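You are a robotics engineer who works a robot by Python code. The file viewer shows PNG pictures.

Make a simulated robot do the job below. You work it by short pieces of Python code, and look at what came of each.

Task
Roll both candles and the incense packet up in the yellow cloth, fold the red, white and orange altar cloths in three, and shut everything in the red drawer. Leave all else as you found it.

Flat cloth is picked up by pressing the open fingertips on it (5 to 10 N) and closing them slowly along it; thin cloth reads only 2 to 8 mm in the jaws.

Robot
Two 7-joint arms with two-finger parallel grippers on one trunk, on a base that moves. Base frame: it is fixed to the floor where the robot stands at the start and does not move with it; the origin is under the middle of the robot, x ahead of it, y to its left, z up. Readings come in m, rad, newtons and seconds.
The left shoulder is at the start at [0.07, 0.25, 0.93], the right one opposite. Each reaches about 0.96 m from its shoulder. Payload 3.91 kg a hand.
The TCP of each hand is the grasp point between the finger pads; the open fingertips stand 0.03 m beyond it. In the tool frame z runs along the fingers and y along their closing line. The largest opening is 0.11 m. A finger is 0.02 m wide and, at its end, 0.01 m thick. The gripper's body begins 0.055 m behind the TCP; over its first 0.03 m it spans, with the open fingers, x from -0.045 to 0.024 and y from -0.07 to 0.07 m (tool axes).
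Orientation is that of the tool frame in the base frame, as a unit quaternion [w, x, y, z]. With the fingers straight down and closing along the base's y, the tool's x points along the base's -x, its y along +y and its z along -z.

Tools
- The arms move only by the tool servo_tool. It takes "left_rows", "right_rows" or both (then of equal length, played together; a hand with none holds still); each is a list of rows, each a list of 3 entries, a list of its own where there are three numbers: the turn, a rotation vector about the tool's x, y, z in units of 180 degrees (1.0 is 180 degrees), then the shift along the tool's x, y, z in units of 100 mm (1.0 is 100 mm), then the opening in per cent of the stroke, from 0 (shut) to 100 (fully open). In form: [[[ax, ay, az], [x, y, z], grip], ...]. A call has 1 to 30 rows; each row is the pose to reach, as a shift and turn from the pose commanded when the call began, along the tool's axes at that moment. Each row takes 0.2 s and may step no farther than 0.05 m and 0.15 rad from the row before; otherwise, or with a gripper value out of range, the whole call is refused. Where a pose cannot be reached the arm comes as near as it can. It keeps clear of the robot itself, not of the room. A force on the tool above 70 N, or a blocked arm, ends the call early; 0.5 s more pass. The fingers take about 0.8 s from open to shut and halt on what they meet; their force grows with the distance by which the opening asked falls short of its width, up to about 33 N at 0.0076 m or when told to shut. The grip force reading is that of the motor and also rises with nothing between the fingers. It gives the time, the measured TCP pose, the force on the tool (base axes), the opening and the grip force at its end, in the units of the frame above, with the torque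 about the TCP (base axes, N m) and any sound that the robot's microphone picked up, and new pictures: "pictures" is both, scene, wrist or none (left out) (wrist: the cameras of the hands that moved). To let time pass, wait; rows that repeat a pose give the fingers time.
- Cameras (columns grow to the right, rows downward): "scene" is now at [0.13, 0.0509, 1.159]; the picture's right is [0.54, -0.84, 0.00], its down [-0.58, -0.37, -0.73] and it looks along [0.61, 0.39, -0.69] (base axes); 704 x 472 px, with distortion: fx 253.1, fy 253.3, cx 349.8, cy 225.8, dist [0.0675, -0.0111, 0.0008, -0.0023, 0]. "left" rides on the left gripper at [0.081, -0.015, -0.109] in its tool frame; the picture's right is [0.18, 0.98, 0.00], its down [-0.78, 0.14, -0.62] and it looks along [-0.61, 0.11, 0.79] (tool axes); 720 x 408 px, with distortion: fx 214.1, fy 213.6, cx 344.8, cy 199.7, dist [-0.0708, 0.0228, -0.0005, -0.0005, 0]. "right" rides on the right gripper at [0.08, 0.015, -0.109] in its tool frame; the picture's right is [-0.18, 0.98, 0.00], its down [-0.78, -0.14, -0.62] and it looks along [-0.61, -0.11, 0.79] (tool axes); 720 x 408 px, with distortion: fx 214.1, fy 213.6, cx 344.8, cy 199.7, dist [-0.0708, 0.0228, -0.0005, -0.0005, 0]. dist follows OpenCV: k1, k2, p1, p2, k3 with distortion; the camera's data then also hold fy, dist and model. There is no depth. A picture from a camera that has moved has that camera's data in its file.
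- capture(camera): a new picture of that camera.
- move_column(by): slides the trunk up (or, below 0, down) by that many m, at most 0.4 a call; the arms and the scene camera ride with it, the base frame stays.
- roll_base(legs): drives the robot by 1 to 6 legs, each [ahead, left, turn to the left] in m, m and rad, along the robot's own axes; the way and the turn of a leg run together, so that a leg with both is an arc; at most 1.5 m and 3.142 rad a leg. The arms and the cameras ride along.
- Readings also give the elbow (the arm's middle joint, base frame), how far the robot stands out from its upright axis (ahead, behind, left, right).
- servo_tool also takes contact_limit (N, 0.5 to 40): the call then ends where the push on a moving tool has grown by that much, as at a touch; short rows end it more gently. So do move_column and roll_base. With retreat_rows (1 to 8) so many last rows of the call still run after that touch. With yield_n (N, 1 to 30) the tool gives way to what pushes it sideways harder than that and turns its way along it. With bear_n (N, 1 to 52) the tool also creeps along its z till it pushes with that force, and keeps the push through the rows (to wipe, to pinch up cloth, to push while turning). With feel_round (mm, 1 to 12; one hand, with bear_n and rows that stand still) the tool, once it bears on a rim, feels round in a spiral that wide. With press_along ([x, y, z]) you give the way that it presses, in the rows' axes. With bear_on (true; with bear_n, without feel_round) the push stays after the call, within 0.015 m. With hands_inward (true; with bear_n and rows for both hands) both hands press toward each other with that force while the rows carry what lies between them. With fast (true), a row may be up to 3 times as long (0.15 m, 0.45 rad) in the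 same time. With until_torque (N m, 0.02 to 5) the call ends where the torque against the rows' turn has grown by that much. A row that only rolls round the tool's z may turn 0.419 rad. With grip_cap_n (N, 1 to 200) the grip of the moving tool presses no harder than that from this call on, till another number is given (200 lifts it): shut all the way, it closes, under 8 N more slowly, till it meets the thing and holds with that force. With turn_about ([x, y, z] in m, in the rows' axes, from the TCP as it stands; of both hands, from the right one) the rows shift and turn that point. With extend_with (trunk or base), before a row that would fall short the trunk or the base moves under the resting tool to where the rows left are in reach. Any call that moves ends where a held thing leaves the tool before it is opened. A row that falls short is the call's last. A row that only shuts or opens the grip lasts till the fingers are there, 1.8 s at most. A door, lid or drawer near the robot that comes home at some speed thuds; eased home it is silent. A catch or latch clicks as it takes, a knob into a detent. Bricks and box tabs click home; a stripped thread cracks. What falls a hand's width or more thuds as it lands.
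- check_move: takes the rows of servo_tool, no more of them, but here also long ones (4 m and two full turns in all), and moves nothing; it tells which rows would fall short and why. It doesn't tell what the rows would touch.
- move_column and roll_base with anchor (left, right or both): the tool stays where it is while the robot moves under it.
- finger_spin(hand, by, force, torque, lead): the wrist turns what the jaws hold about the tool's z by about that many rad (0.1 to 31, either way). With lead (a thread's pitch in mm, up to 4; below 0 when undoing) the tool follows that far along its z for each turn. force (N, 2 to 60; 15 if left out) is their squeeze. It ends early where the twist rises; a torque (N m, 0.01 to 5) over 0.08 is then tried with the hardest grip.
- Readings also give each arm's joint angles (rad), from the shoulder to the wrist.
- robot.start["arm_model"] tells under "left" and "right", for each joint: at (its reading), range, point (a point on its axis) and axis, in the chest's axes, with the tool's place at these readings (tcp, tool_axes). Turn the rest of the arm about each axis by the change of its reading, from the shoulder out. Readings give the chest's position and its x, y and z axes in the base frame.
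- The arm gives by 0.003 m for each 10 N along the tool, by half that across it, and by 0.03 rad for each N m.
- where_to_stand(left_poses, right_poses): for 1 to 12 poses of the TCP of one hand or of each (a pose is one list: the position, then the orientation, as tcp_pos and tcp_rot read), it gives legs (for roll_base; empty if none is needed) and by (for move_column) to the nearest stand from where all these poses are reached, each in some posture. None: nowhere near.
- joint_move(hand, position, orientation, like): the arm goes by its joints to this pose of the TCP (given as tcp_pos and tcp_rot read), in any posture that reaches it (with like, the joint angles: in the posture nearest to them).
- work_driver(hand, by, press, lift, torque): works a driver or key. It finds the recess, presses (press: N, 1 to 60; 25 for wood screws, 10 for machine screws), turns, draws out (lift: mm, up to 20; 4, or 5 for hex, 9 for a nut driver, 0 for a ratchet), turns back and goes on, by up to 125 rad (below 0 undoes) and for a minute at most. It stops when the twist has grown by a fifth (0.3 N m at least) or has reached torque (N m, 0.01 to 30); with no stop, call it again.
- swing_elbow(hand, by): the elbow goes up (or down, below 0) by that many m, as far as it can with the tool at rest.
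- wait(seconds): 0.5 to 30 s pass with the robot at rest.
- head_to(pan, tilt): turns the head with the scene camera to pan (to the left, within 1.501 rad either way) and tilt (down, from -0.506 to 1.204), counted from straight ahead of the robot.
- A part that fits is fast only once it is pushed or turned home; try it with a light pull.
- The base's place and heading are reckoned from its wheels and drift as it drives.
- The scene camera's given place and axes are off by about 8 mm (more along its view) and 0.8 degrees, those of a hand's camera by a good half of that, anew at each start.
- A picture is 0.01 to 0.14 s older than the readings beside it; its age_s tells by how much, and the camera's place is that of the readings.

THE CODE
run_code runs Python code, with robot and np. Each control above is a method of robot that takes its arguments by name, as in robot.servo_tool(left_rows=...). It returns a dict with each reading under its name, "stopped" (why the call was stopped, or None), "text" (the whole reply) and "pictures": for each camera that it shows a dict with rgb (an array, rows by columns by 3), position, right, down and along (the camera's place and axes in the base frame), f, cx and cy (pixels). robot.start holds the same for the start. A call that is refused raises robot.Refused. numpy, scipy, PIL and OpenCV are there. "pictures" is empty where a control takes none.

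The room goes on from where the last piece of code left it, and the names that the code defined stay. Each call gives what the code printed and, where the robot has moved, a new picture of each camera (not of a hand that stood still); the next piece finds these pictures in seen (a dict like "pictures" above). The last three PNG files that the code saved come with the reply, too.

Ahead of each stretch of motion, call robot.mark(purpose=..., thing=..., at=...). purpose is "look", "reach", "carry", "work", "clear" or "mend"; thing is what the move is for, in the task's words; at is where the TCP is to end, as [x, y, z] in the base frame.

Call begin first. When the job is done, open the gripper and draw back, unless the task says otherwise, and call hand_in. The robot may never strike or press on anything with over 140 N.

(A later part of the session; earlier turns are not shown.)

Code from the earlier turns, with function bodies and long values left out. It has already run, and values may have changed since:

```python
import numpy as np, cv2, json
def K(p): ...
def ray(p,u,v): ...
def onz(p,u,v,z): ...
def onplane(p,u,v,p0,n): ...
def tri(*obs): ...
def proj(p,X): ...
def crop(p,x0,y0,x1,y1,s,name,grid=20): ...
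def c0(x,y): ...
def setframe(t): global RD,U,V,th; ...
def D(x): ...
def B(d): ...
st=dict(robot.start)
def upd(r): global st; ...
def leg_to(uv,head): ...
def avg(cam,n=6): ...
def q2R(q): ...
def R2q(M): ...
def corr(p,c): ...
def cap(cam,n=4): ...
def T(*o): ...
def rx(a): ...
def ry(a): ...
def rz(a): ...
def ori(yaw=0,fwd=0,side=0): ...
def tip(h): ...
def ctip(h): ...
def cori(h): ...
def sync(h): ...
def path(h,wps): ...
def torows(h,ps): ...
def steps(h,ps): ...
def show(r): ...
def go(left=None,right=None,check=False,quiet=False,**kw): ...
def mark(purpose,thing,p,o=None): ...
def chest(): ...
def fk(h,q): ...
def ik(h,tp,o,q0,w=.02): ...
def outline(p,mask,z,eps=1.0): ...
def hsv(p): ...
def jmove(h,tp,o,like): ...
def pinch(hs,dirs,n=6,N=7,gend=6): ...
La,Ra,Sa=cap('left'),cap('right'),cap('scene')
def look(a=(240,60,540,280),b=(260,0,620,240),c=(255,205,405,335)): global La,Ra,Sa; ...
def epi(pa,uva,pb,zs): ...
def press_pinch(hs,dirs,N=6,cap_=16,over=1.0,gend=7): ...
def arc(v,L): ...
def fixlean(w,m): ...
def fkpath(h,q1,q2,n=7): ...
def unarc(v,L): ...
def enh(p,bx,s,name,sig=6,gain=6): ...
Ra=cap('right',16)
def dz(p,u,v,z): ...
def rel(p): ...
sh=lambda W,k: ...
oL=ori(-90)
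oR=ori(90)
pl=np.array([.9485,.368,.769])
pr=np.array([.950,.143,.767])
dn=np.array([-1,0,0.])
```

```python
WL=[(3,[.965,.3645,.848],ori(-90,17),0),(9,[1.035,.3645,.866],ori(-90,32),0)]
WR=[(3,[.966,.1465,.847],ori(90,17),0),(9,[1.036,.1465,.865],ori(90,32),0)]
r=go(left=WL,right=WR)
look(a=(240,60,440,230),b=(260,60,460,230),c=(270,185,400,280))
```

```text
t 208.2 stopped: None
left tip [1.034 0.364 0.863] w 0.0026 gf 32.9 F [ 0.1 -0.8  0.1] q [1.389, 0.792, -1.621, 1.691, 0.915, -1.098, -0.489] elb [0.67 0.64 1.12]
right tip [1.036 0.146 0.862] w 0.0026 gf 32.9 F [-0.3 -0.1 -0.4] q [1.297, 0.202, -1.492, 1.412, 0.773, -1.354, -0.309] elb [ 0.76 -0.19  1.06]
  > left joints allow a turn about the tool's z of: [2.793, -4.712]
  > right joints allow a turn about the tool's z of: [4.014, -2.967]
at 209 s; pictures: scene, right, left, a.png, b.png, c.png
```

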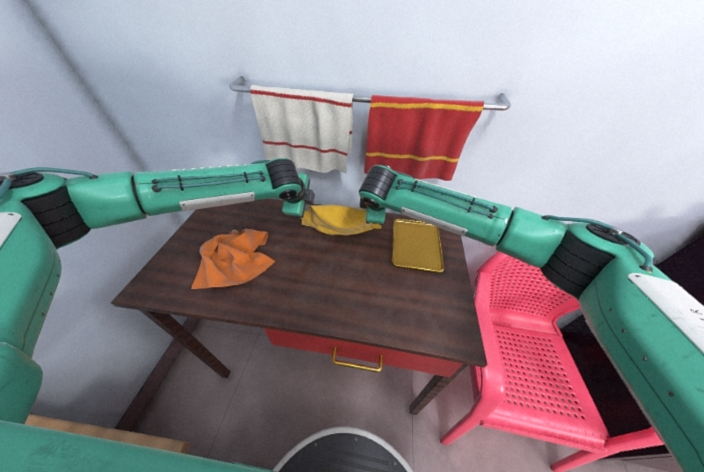

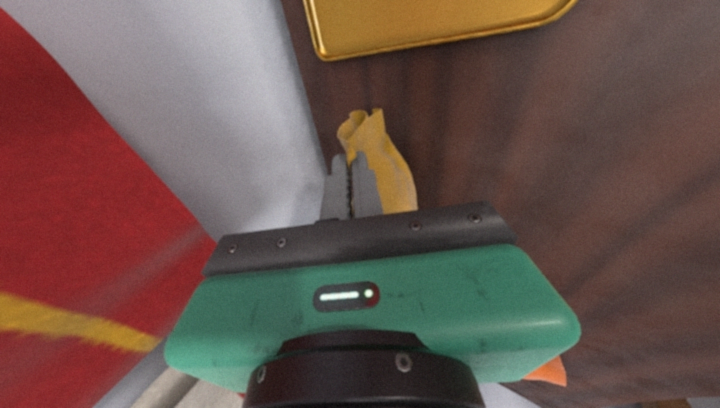

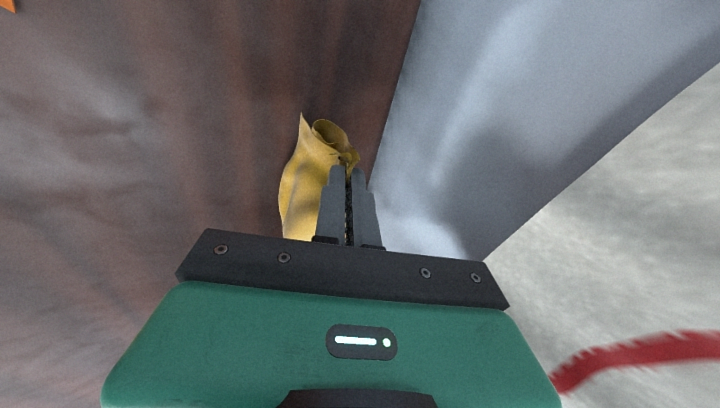

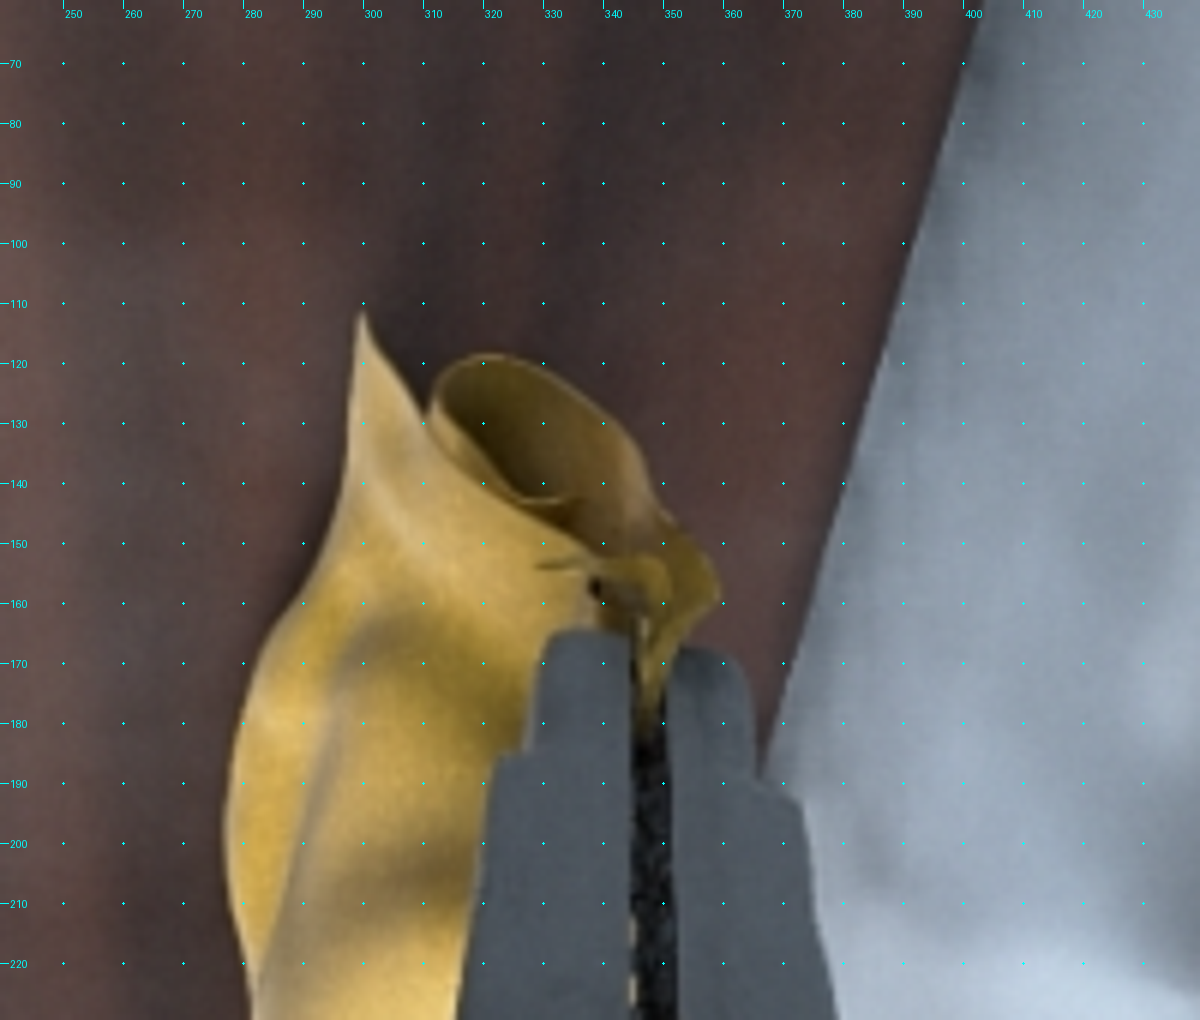

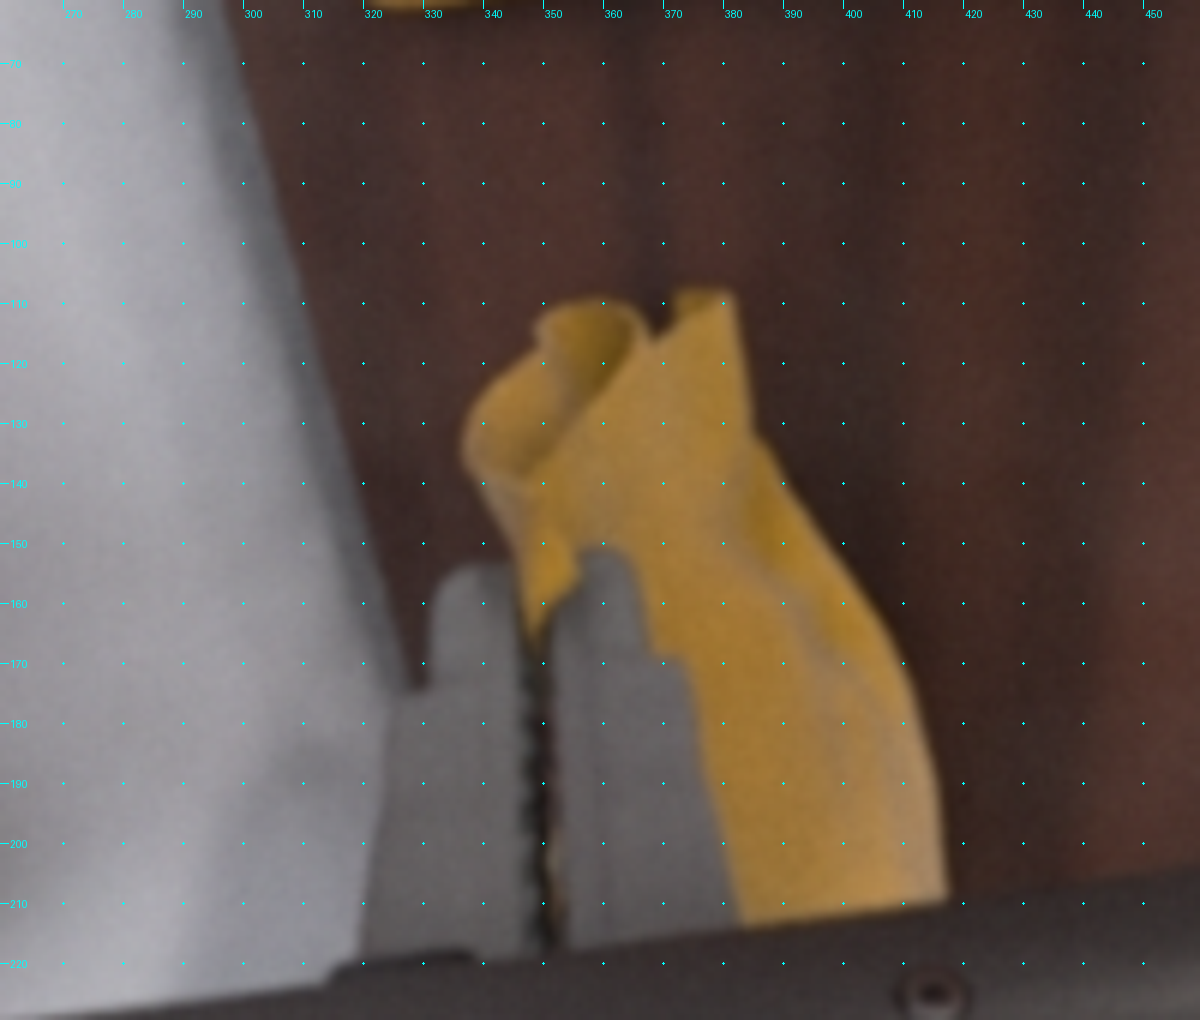

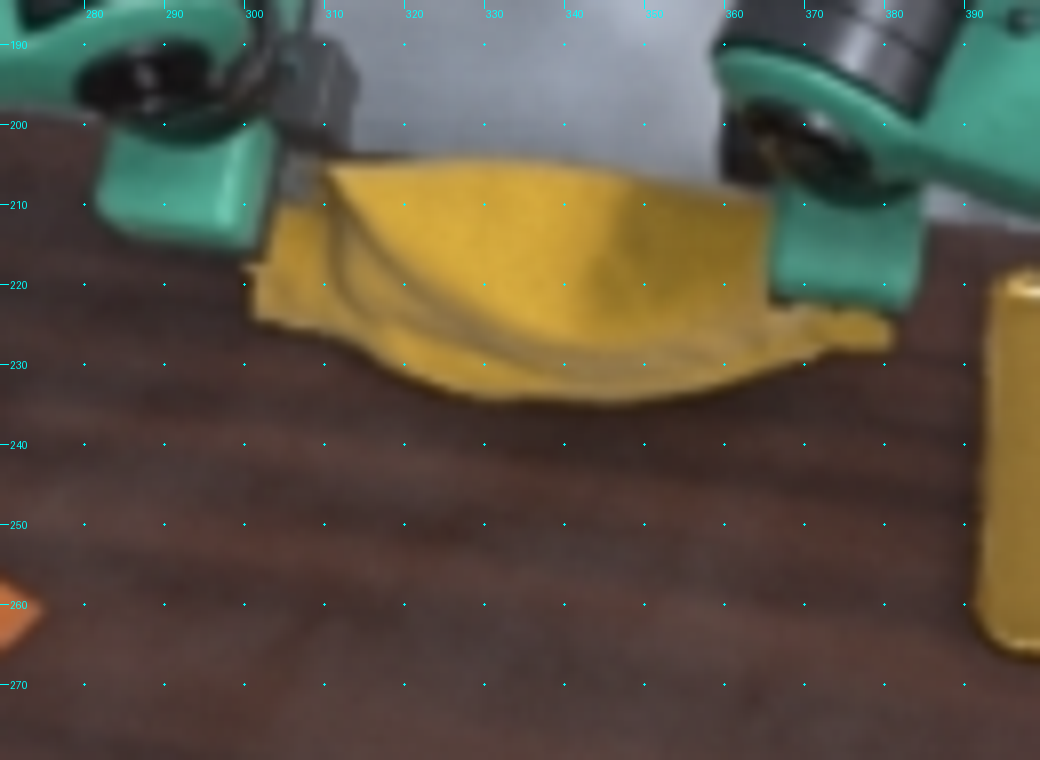

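```python
print(T((La,299.5,111.5),(Sa,301.3,224.3)),T((Ra,381.5,108),(Sa,381,228.5)))
for u0 in (1.01,1.02,1.03,1.04):
    print(u0,[D(onplane(Sa,*a,B([u0,0,0]),B([1,0,0]))) for a in [(330,234),(345,235),(360,233)]])
```

```text
(array([1.029, 0.387, 0.783]), [0.0025, 0.0025]) (array([1.03 , 0.125, 0.807]), [0.0011, 0.0011])
1.01 [array([1.01 , 0.287, 0.771]), array([1.01 , 0.237, 0.776]), array([1.01 , 0.188, 0.794])]
1.02 [array([1.02, 0.29, 0.76]), array([1.02 , 0.239, 0.764]), array([1.02 , 0.189, 0.783])]
1.03 [array([1.03 , 0.292, 0.748]), array([1.03 , 0.24 , 0.753]), array([1.03 , 0.19 , 0.772])]
1.04 [array([1.04 , 0.295, 0.737]), array([1.04 , 0.242, 0.742]), array([1.04 , 0.191, 0.761])]
at 209 s; pictures: none, as the robot has not moved
```

```python
prof=[(2,1.048,.880,38),(5,1.025,.866,38),(8,.995,.843,32),(11,.977,.823,22),(14,.995,.803,10),(17,1.015,.782,0),(19,1.020,.774,-3)]
vs=np.interp([p[0] for p in prof],[11,19],[0,.003])
WL=[(t,[u,.3645+d,z+.002],ori(-90,l_),0) for (t,u,z,l_),d in zip(prof,vs)]
WR=[(t,[u+.001,.1465-d,z+.001],ori(90,l_),0) for (t,u,z,l_),d in zip(prof,vs)]
go(left=WL,right=WR,check=True)
```

```text
left steps 0.013 0.07
right steps 0.013 0.07
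every row is in reach
at 209 s; pictures: scene
```

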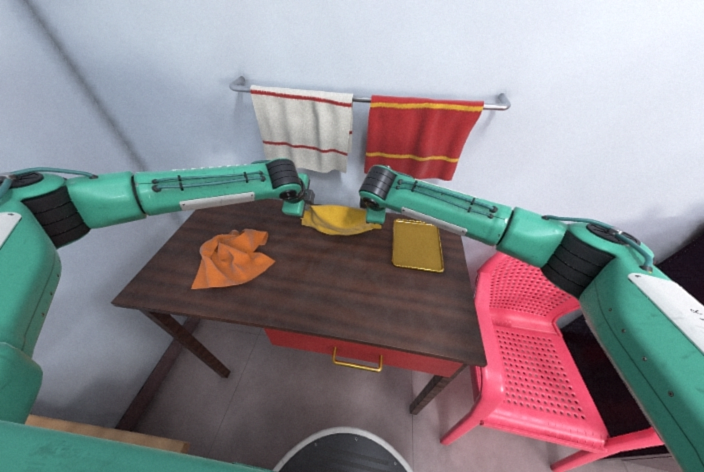

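```python
mark('work','yellow cloth roll',WL[-1][1],oL)
r=go(left=WL[:4],right=WR[:4])
look(a=(240,60,440,230),b=(260,60,460,230),c=(270,205,400,300))
```

```text
t 211.2 stopped: None
left tip [0.977 0.364 0.822] w 0.0026 gf 33.2 F [-0.1 -0.3  0.8] q [1.358, 0.817, -1.649, 1.747, 1.033, -1.164, -0.506] elb [0.67 0.65 1.11]
right tip [0.979 0.147 0.821] w 0.0026 gf 33.3 F [ 0.1 -0.1  0.5] q [1.244, 0.218, -1.492, 1.473, 0.887, -1.422, -0.298] elb [ 0.76 -0.2   1.04]
  > left joints allow a turn about the tool's z of: [2.618, -4.712]
  > right joints allow a turn about the tool's z of: [4.014, -2.967]
at 211 s; pictures: scene, right, left, a.png, b.png, c.png
```

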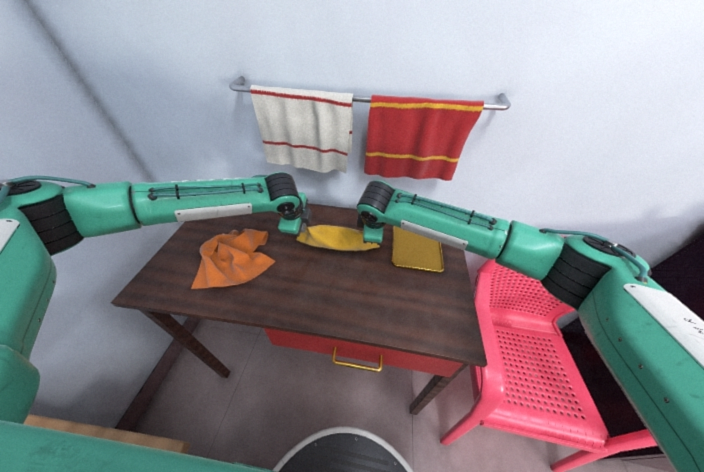

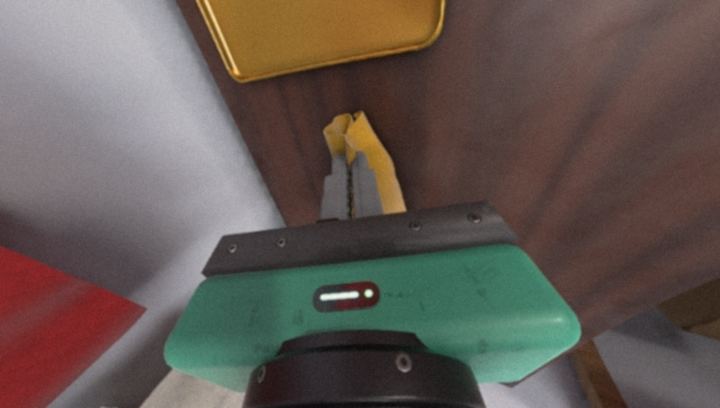

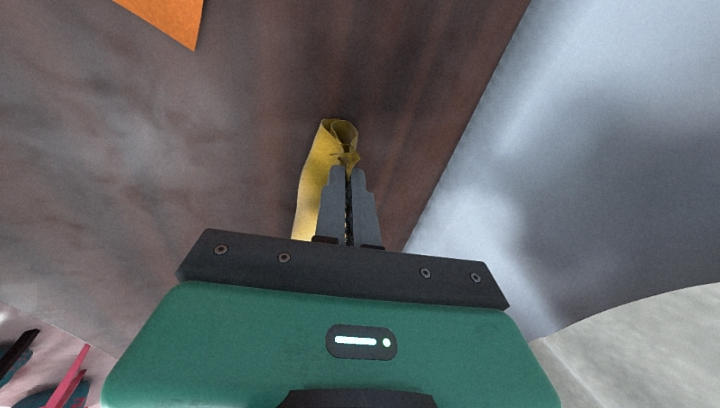

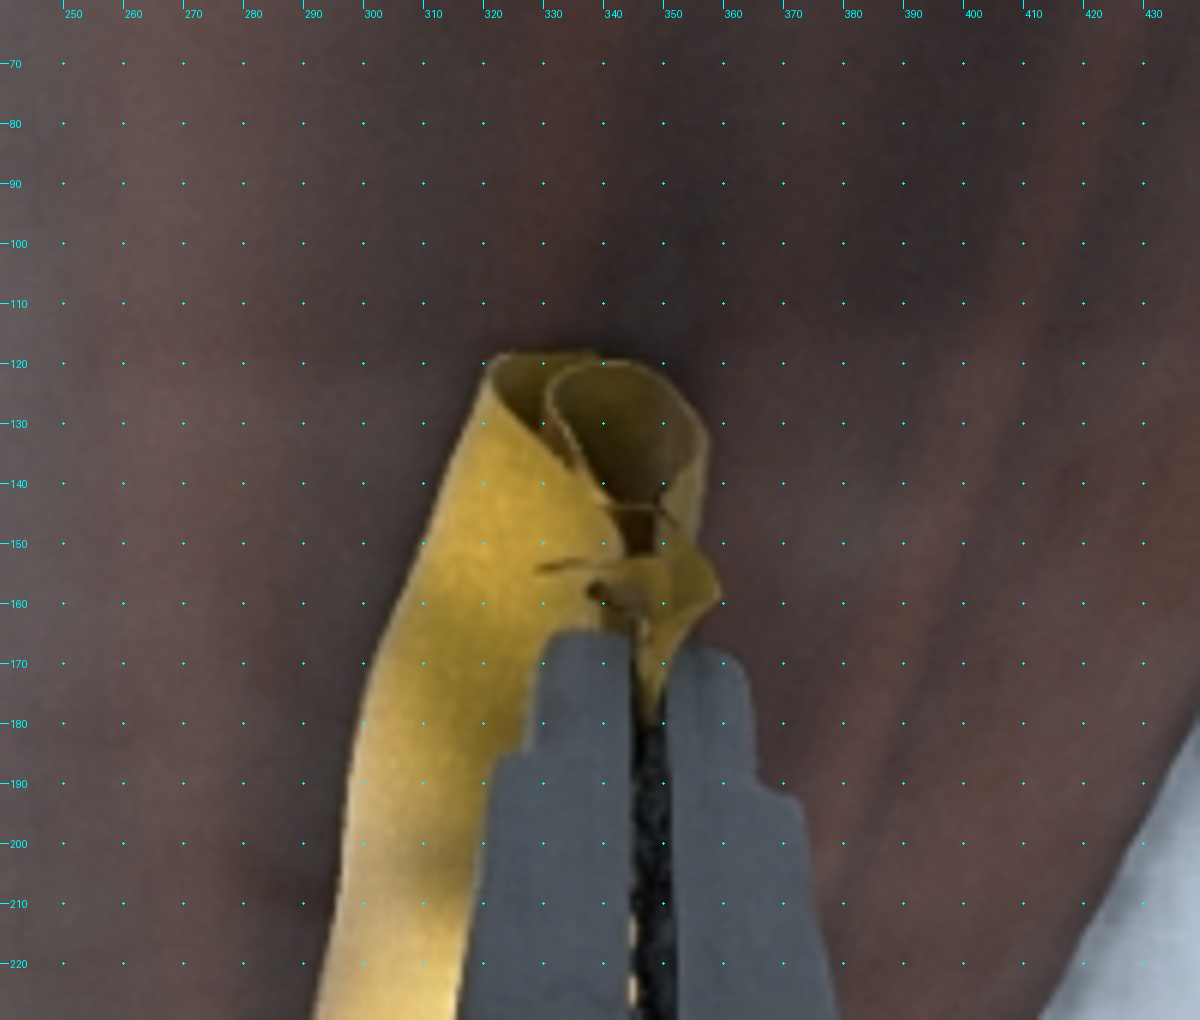

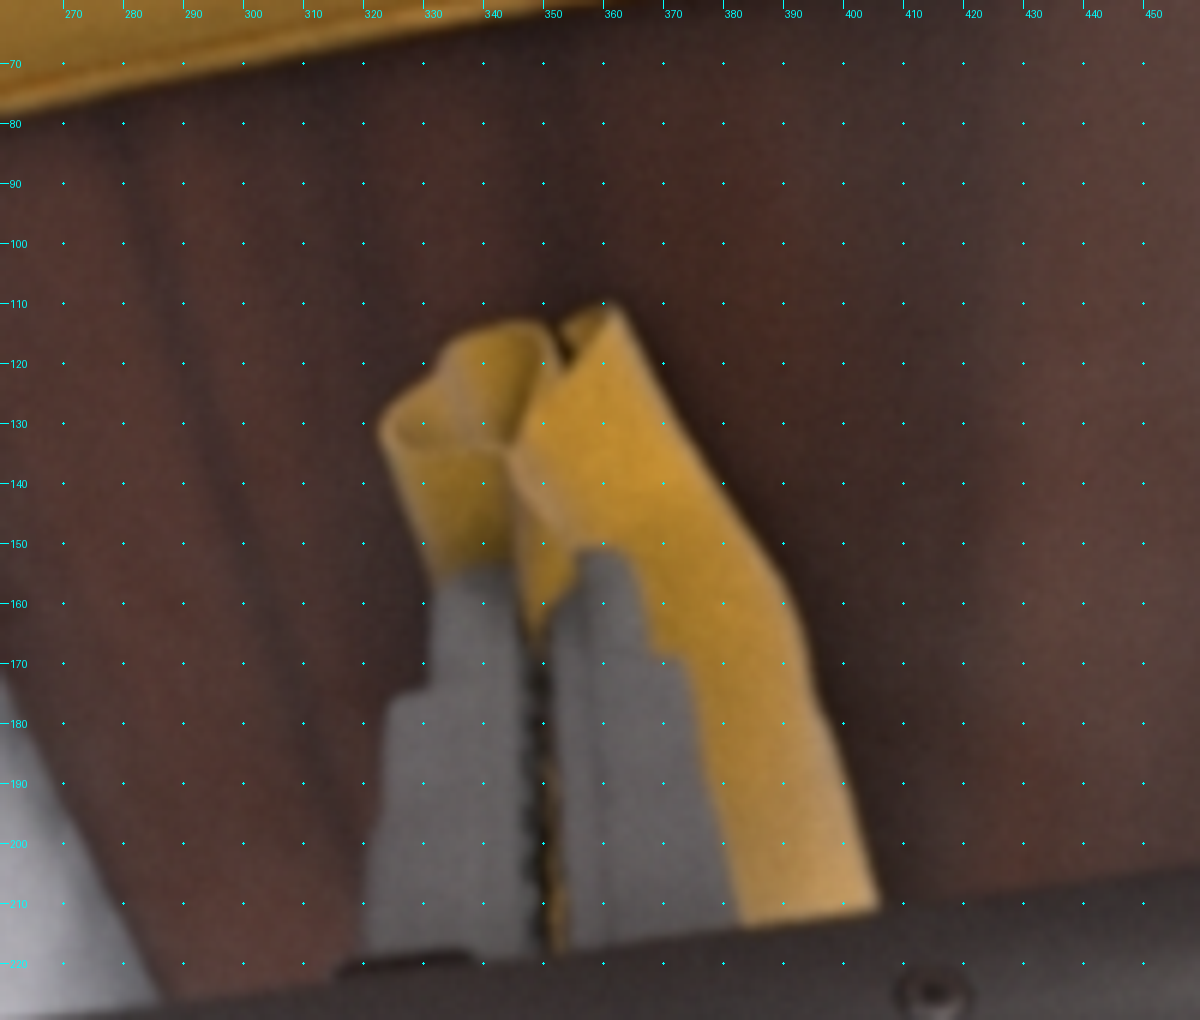

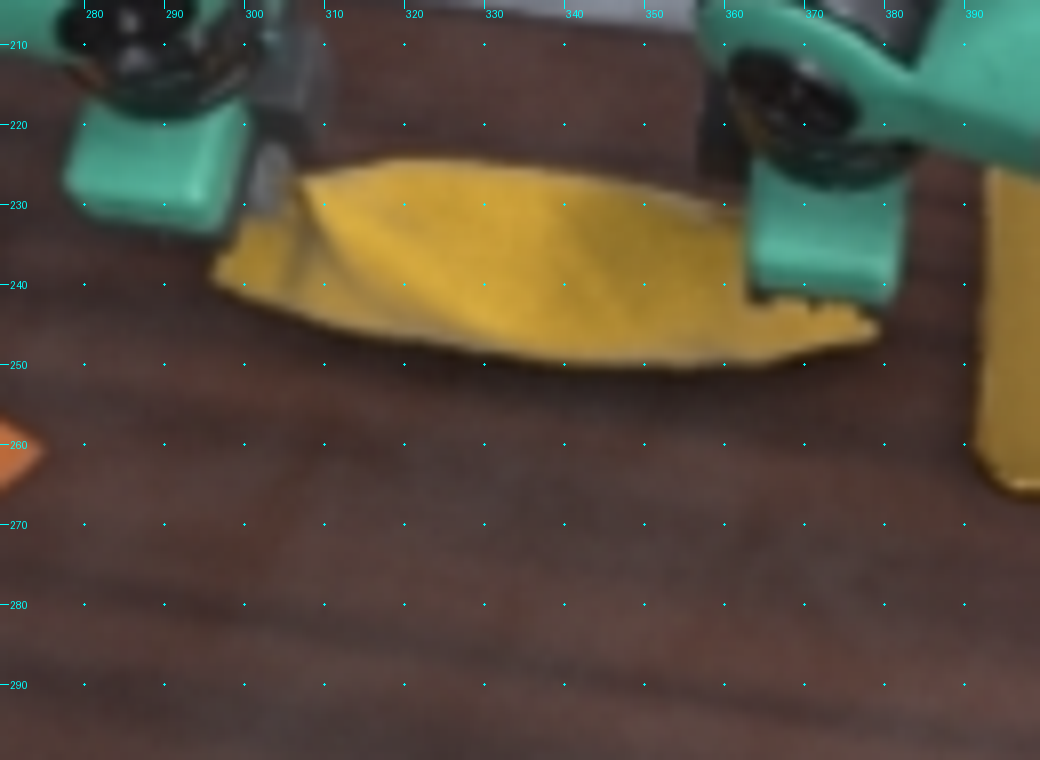

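```python
prof=[(3,1.000,.808,12),(7,1.026,.781,0)]
WL=[(t,[u,.3665,z+.002],ori(-90,l_),0) for (t,u,z,l_) in prof]
WR=[(t,[u+.001,.1445,z+.001],ori(90,l_),0) for (t,u,z,l_) in prof]
mark('carry','yellow cloth roll',WL[-1][1],oL)
r=go(left=WL,right=WR,quiet=True)
mark('clear','yellow cloth roll',[1.0,.38,.84],oL)
r=go(left=[(2,[1.028,.3665,.784],None,20),(6,[1.015,.372,.83],ori(-90,15),26)],right=[(2,[1.029,.1445,.783],None,20),(6,[1.016,.139,.83],ori(90,15),26)])
look(a=(240,60,440,230),b=(260,60,460,230),c=(270,195,400,290))
```

```text
t 214.8 stopped: None
left tip [1.015 0.372 0.828] w 0.0241 gf 0.2 F [-0.1 -0.1  0.2] q [1.4, 0.731, -1.644, 1.531, 1.236, -1.204, -0.689] elb [0.69 0.62 1.12]
right tip [1.017 0.139 0.826] w 0.0244 gf 0.0 F [-0.2 -0.4  0.2] q [1.276, 0.166, -1.45, 1.257, 1.04, -1.421, -0.48] elb [ 0.76 -0.18  1.06]
  > left joints allow a turn about the tool's z of: [2.269, -3.84]
  > right joints allow a turn about the tool's z of: [4.014, -2.618]
at 215 s; pictures: scene, right, left, a.png, b.png, c.png
```

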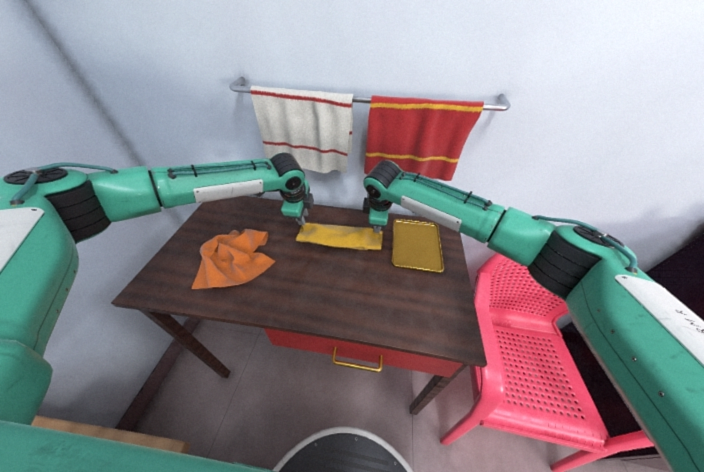

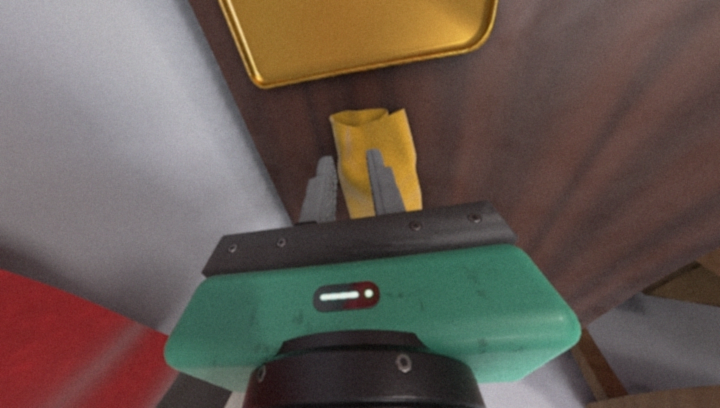

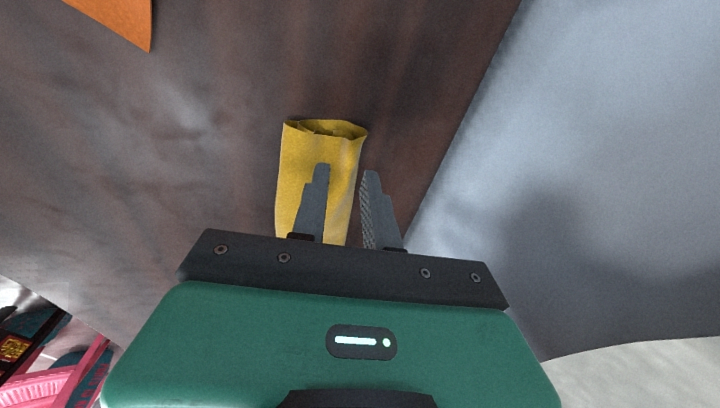

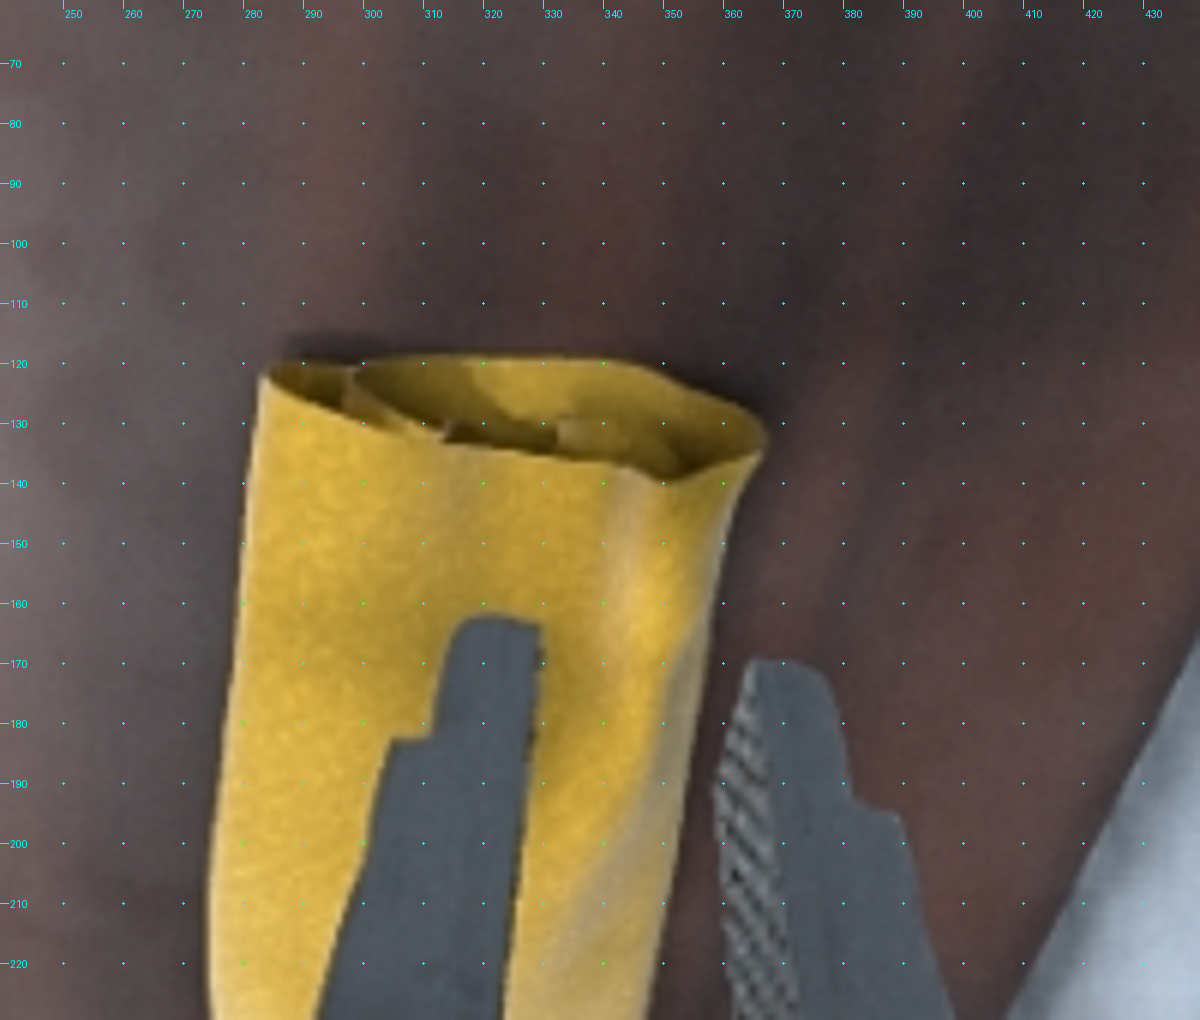

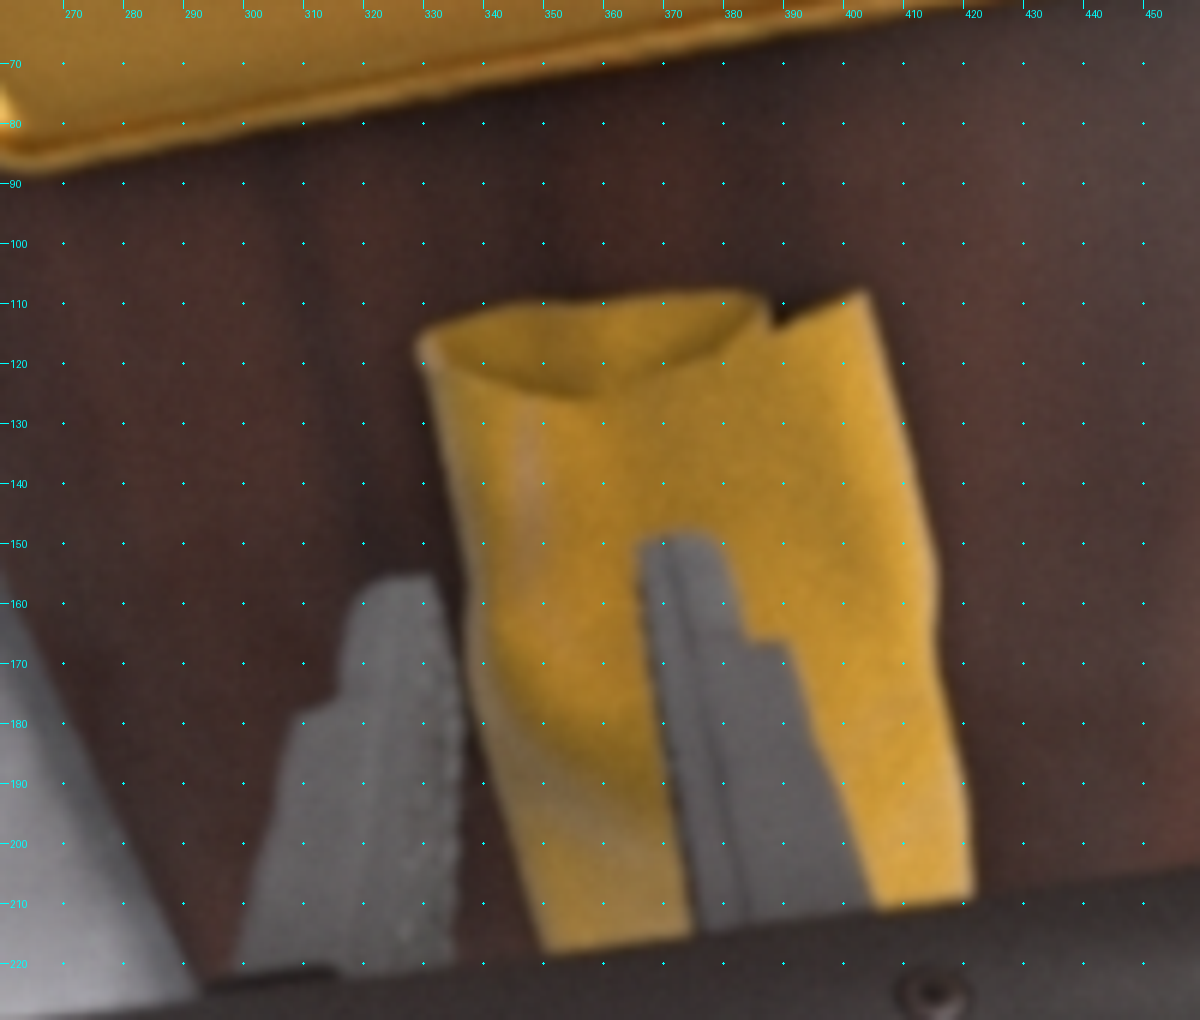

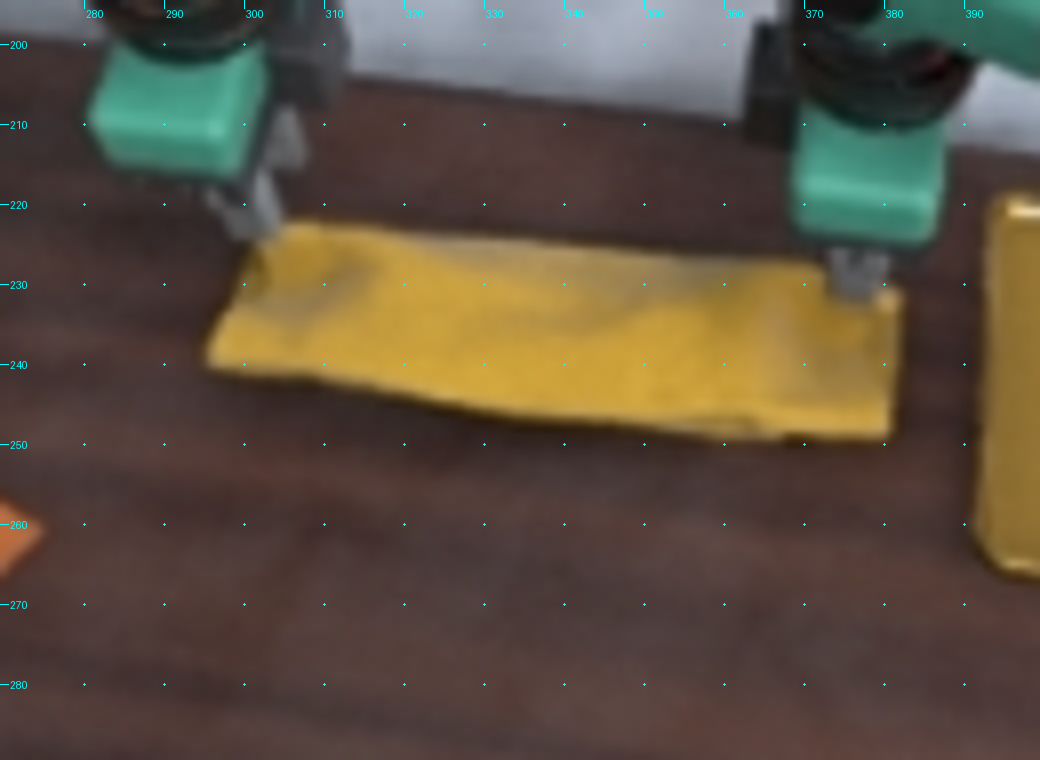

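```python
sync('left');sync('right')
def cen(up,lean,g):
    "tip centre when the finger on the robot's/upper side has its inner tip edge at up"
    y=ori(-90,lean)[:,1]   # points to the far/upper side for lean<90
    return np.array(up)-y*g/2000
print(ori(-90,125)[:,1],ori(-90,125)[:,2])
LN=124
pl=cen([1.062,.165,.982],LN,52);pr=cen([1.062,-.023,.990],LN,52);print(pl,pr)
WL=[(5,[1.02,.33,.885],ori(-90,48),35),(11,[1.045,.23,.945],ori(-90,92),48),(16,pl,ori(-90,LN),52)]
WR=[(5,[1.02,.10,.885],ori(90,48),35),(11,[1.045,.02,.95],ori(90,92),48),(16,pr,ori(90,LN),52)]
go(left=WL,right=WR,check=True)
def sim(h,W,q=None,every=1):
    q=np.array(st[h+'_joint angles']) if q is None else q
    for i,(p,R,g) in enumerate(path(h,W)):
        o=RD.T@R;tp=D(p)+o[:,2]*.03
        q,e,el=ik(h,tp,o,q)
        if (i+1)%every==0 or e>.02: print(h[0],i+1,tp,q,round(e,3),'elb',el,'wr',D(fk(h,q)[2][5]))
    return q
sim('left',WL,every=4);sim('right',WR,every=4)
```

```text
[-0.574  0.     0.819] [0.819 0.    0.574]
[1.077 0.165 0.96 ] [ 1.077 -0.023  0.968]
left steps 0.02 0.128
right steps 0.017 0.128
every row is in reach
l 4 [1.018 0.341 0.872] [ 1.347  0.807 -1.628  1.816  0.667 -1.091 -0.299] 0.0 elb [0.671 0.644 1.105] wr [0.873 0.341 1.037]
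l 8 [1.03  0.283 0.92 ] [ 1.219  0.721 -1.608  1.905 -0.031 -1.189  0.042] 0.0 elb [0.681 0.618 1.062] wr [0.823 0.283 0.995]
l 12 [1.052 0.214 0.95 ] [ 1.127  0.515 -1.662  1.702 -0.66  -1.314  0.297] 0.0 elb [0.709 0.549 1.015] wr [0.834 0.214 0.917]
l 16 [1.077 0.165 0.96 ] [ 1.098  0.281 -1.746  1.28  -1.098 -1.462  0.586] 0.0 elb [0.731 0.461 0.99 ] wr [0.894 0.165 0.837]
r 4 [1.019 0.11  0.872] [ 1.279  0.322 -1.537  1.613  0.582 -1.35  -0.184] 0.0 elb [ 0.752 -0.239  1.06 ] wr [0.874 0.11  1.037]
r 8 [1.03  0.061 0.922] [ 1.244  0.467 -1.631  1.804 -0.006 -1.332  0.053] 0.0 elb [ 0.729 -0.294  1.051] wr [0.823 0.061 0.997]
r 12 [1.052 0.009 0.955] [ 1.184  0.544 -1.723  1.723 -0.632 -1.316  0.337] 0.0 elb [ 0.708 -0.321  1.034] wr [0.834 0.009 0.923]
r 16 [ 1.077 -0.023  0.968] [ 1.145  0.477 -1.794  1.4   -1.103 -1.444  0.675] 0.0 elb [ 0.712 -0.297  1.015] wr [ 0.894 -0.023  0.845]
at 215 s; pictures: scene
```

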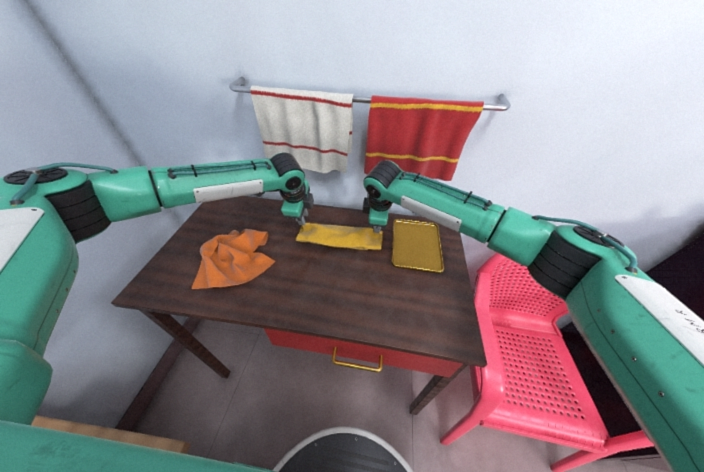

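```python
S0=cap('scene')
mark('reach','red altar cloth',[1.11,.165,.975],ori(-90,LN))
r=go(left=WL,right=WR)
look(a=(200,40,500,260),b=(200,40,500,260),c=(330,80,510,220))
```

```text
t 219.2 stopped: None
left tip [1.076 0.164 0.96 ] w 0.0522 gf 0.1 F [-0.3 -0.7 -1.2] q [1.098, 0.284, -1.742, 1.295, -1.1, -1.464, 0.578] elb [0.73 0.46 0.99]
right tip [ 1.076 -0.024  0.968] w 0.0507 gf 0.1 F [-0.3  0.3  0.5] q [1.14, 0.483, -1.784, 1.414, -1.108, -1.445, 0.663] elb [ 0.71 -0.3   1.01]
  > left joints allow a turn about the tool's z of: [4.014, -2.443]
  > right joints allow a turn about the tool's z of: [2.269, -4.014]
at 219 s; pictures: scene, right, left, a.png, b.png, c.png
```

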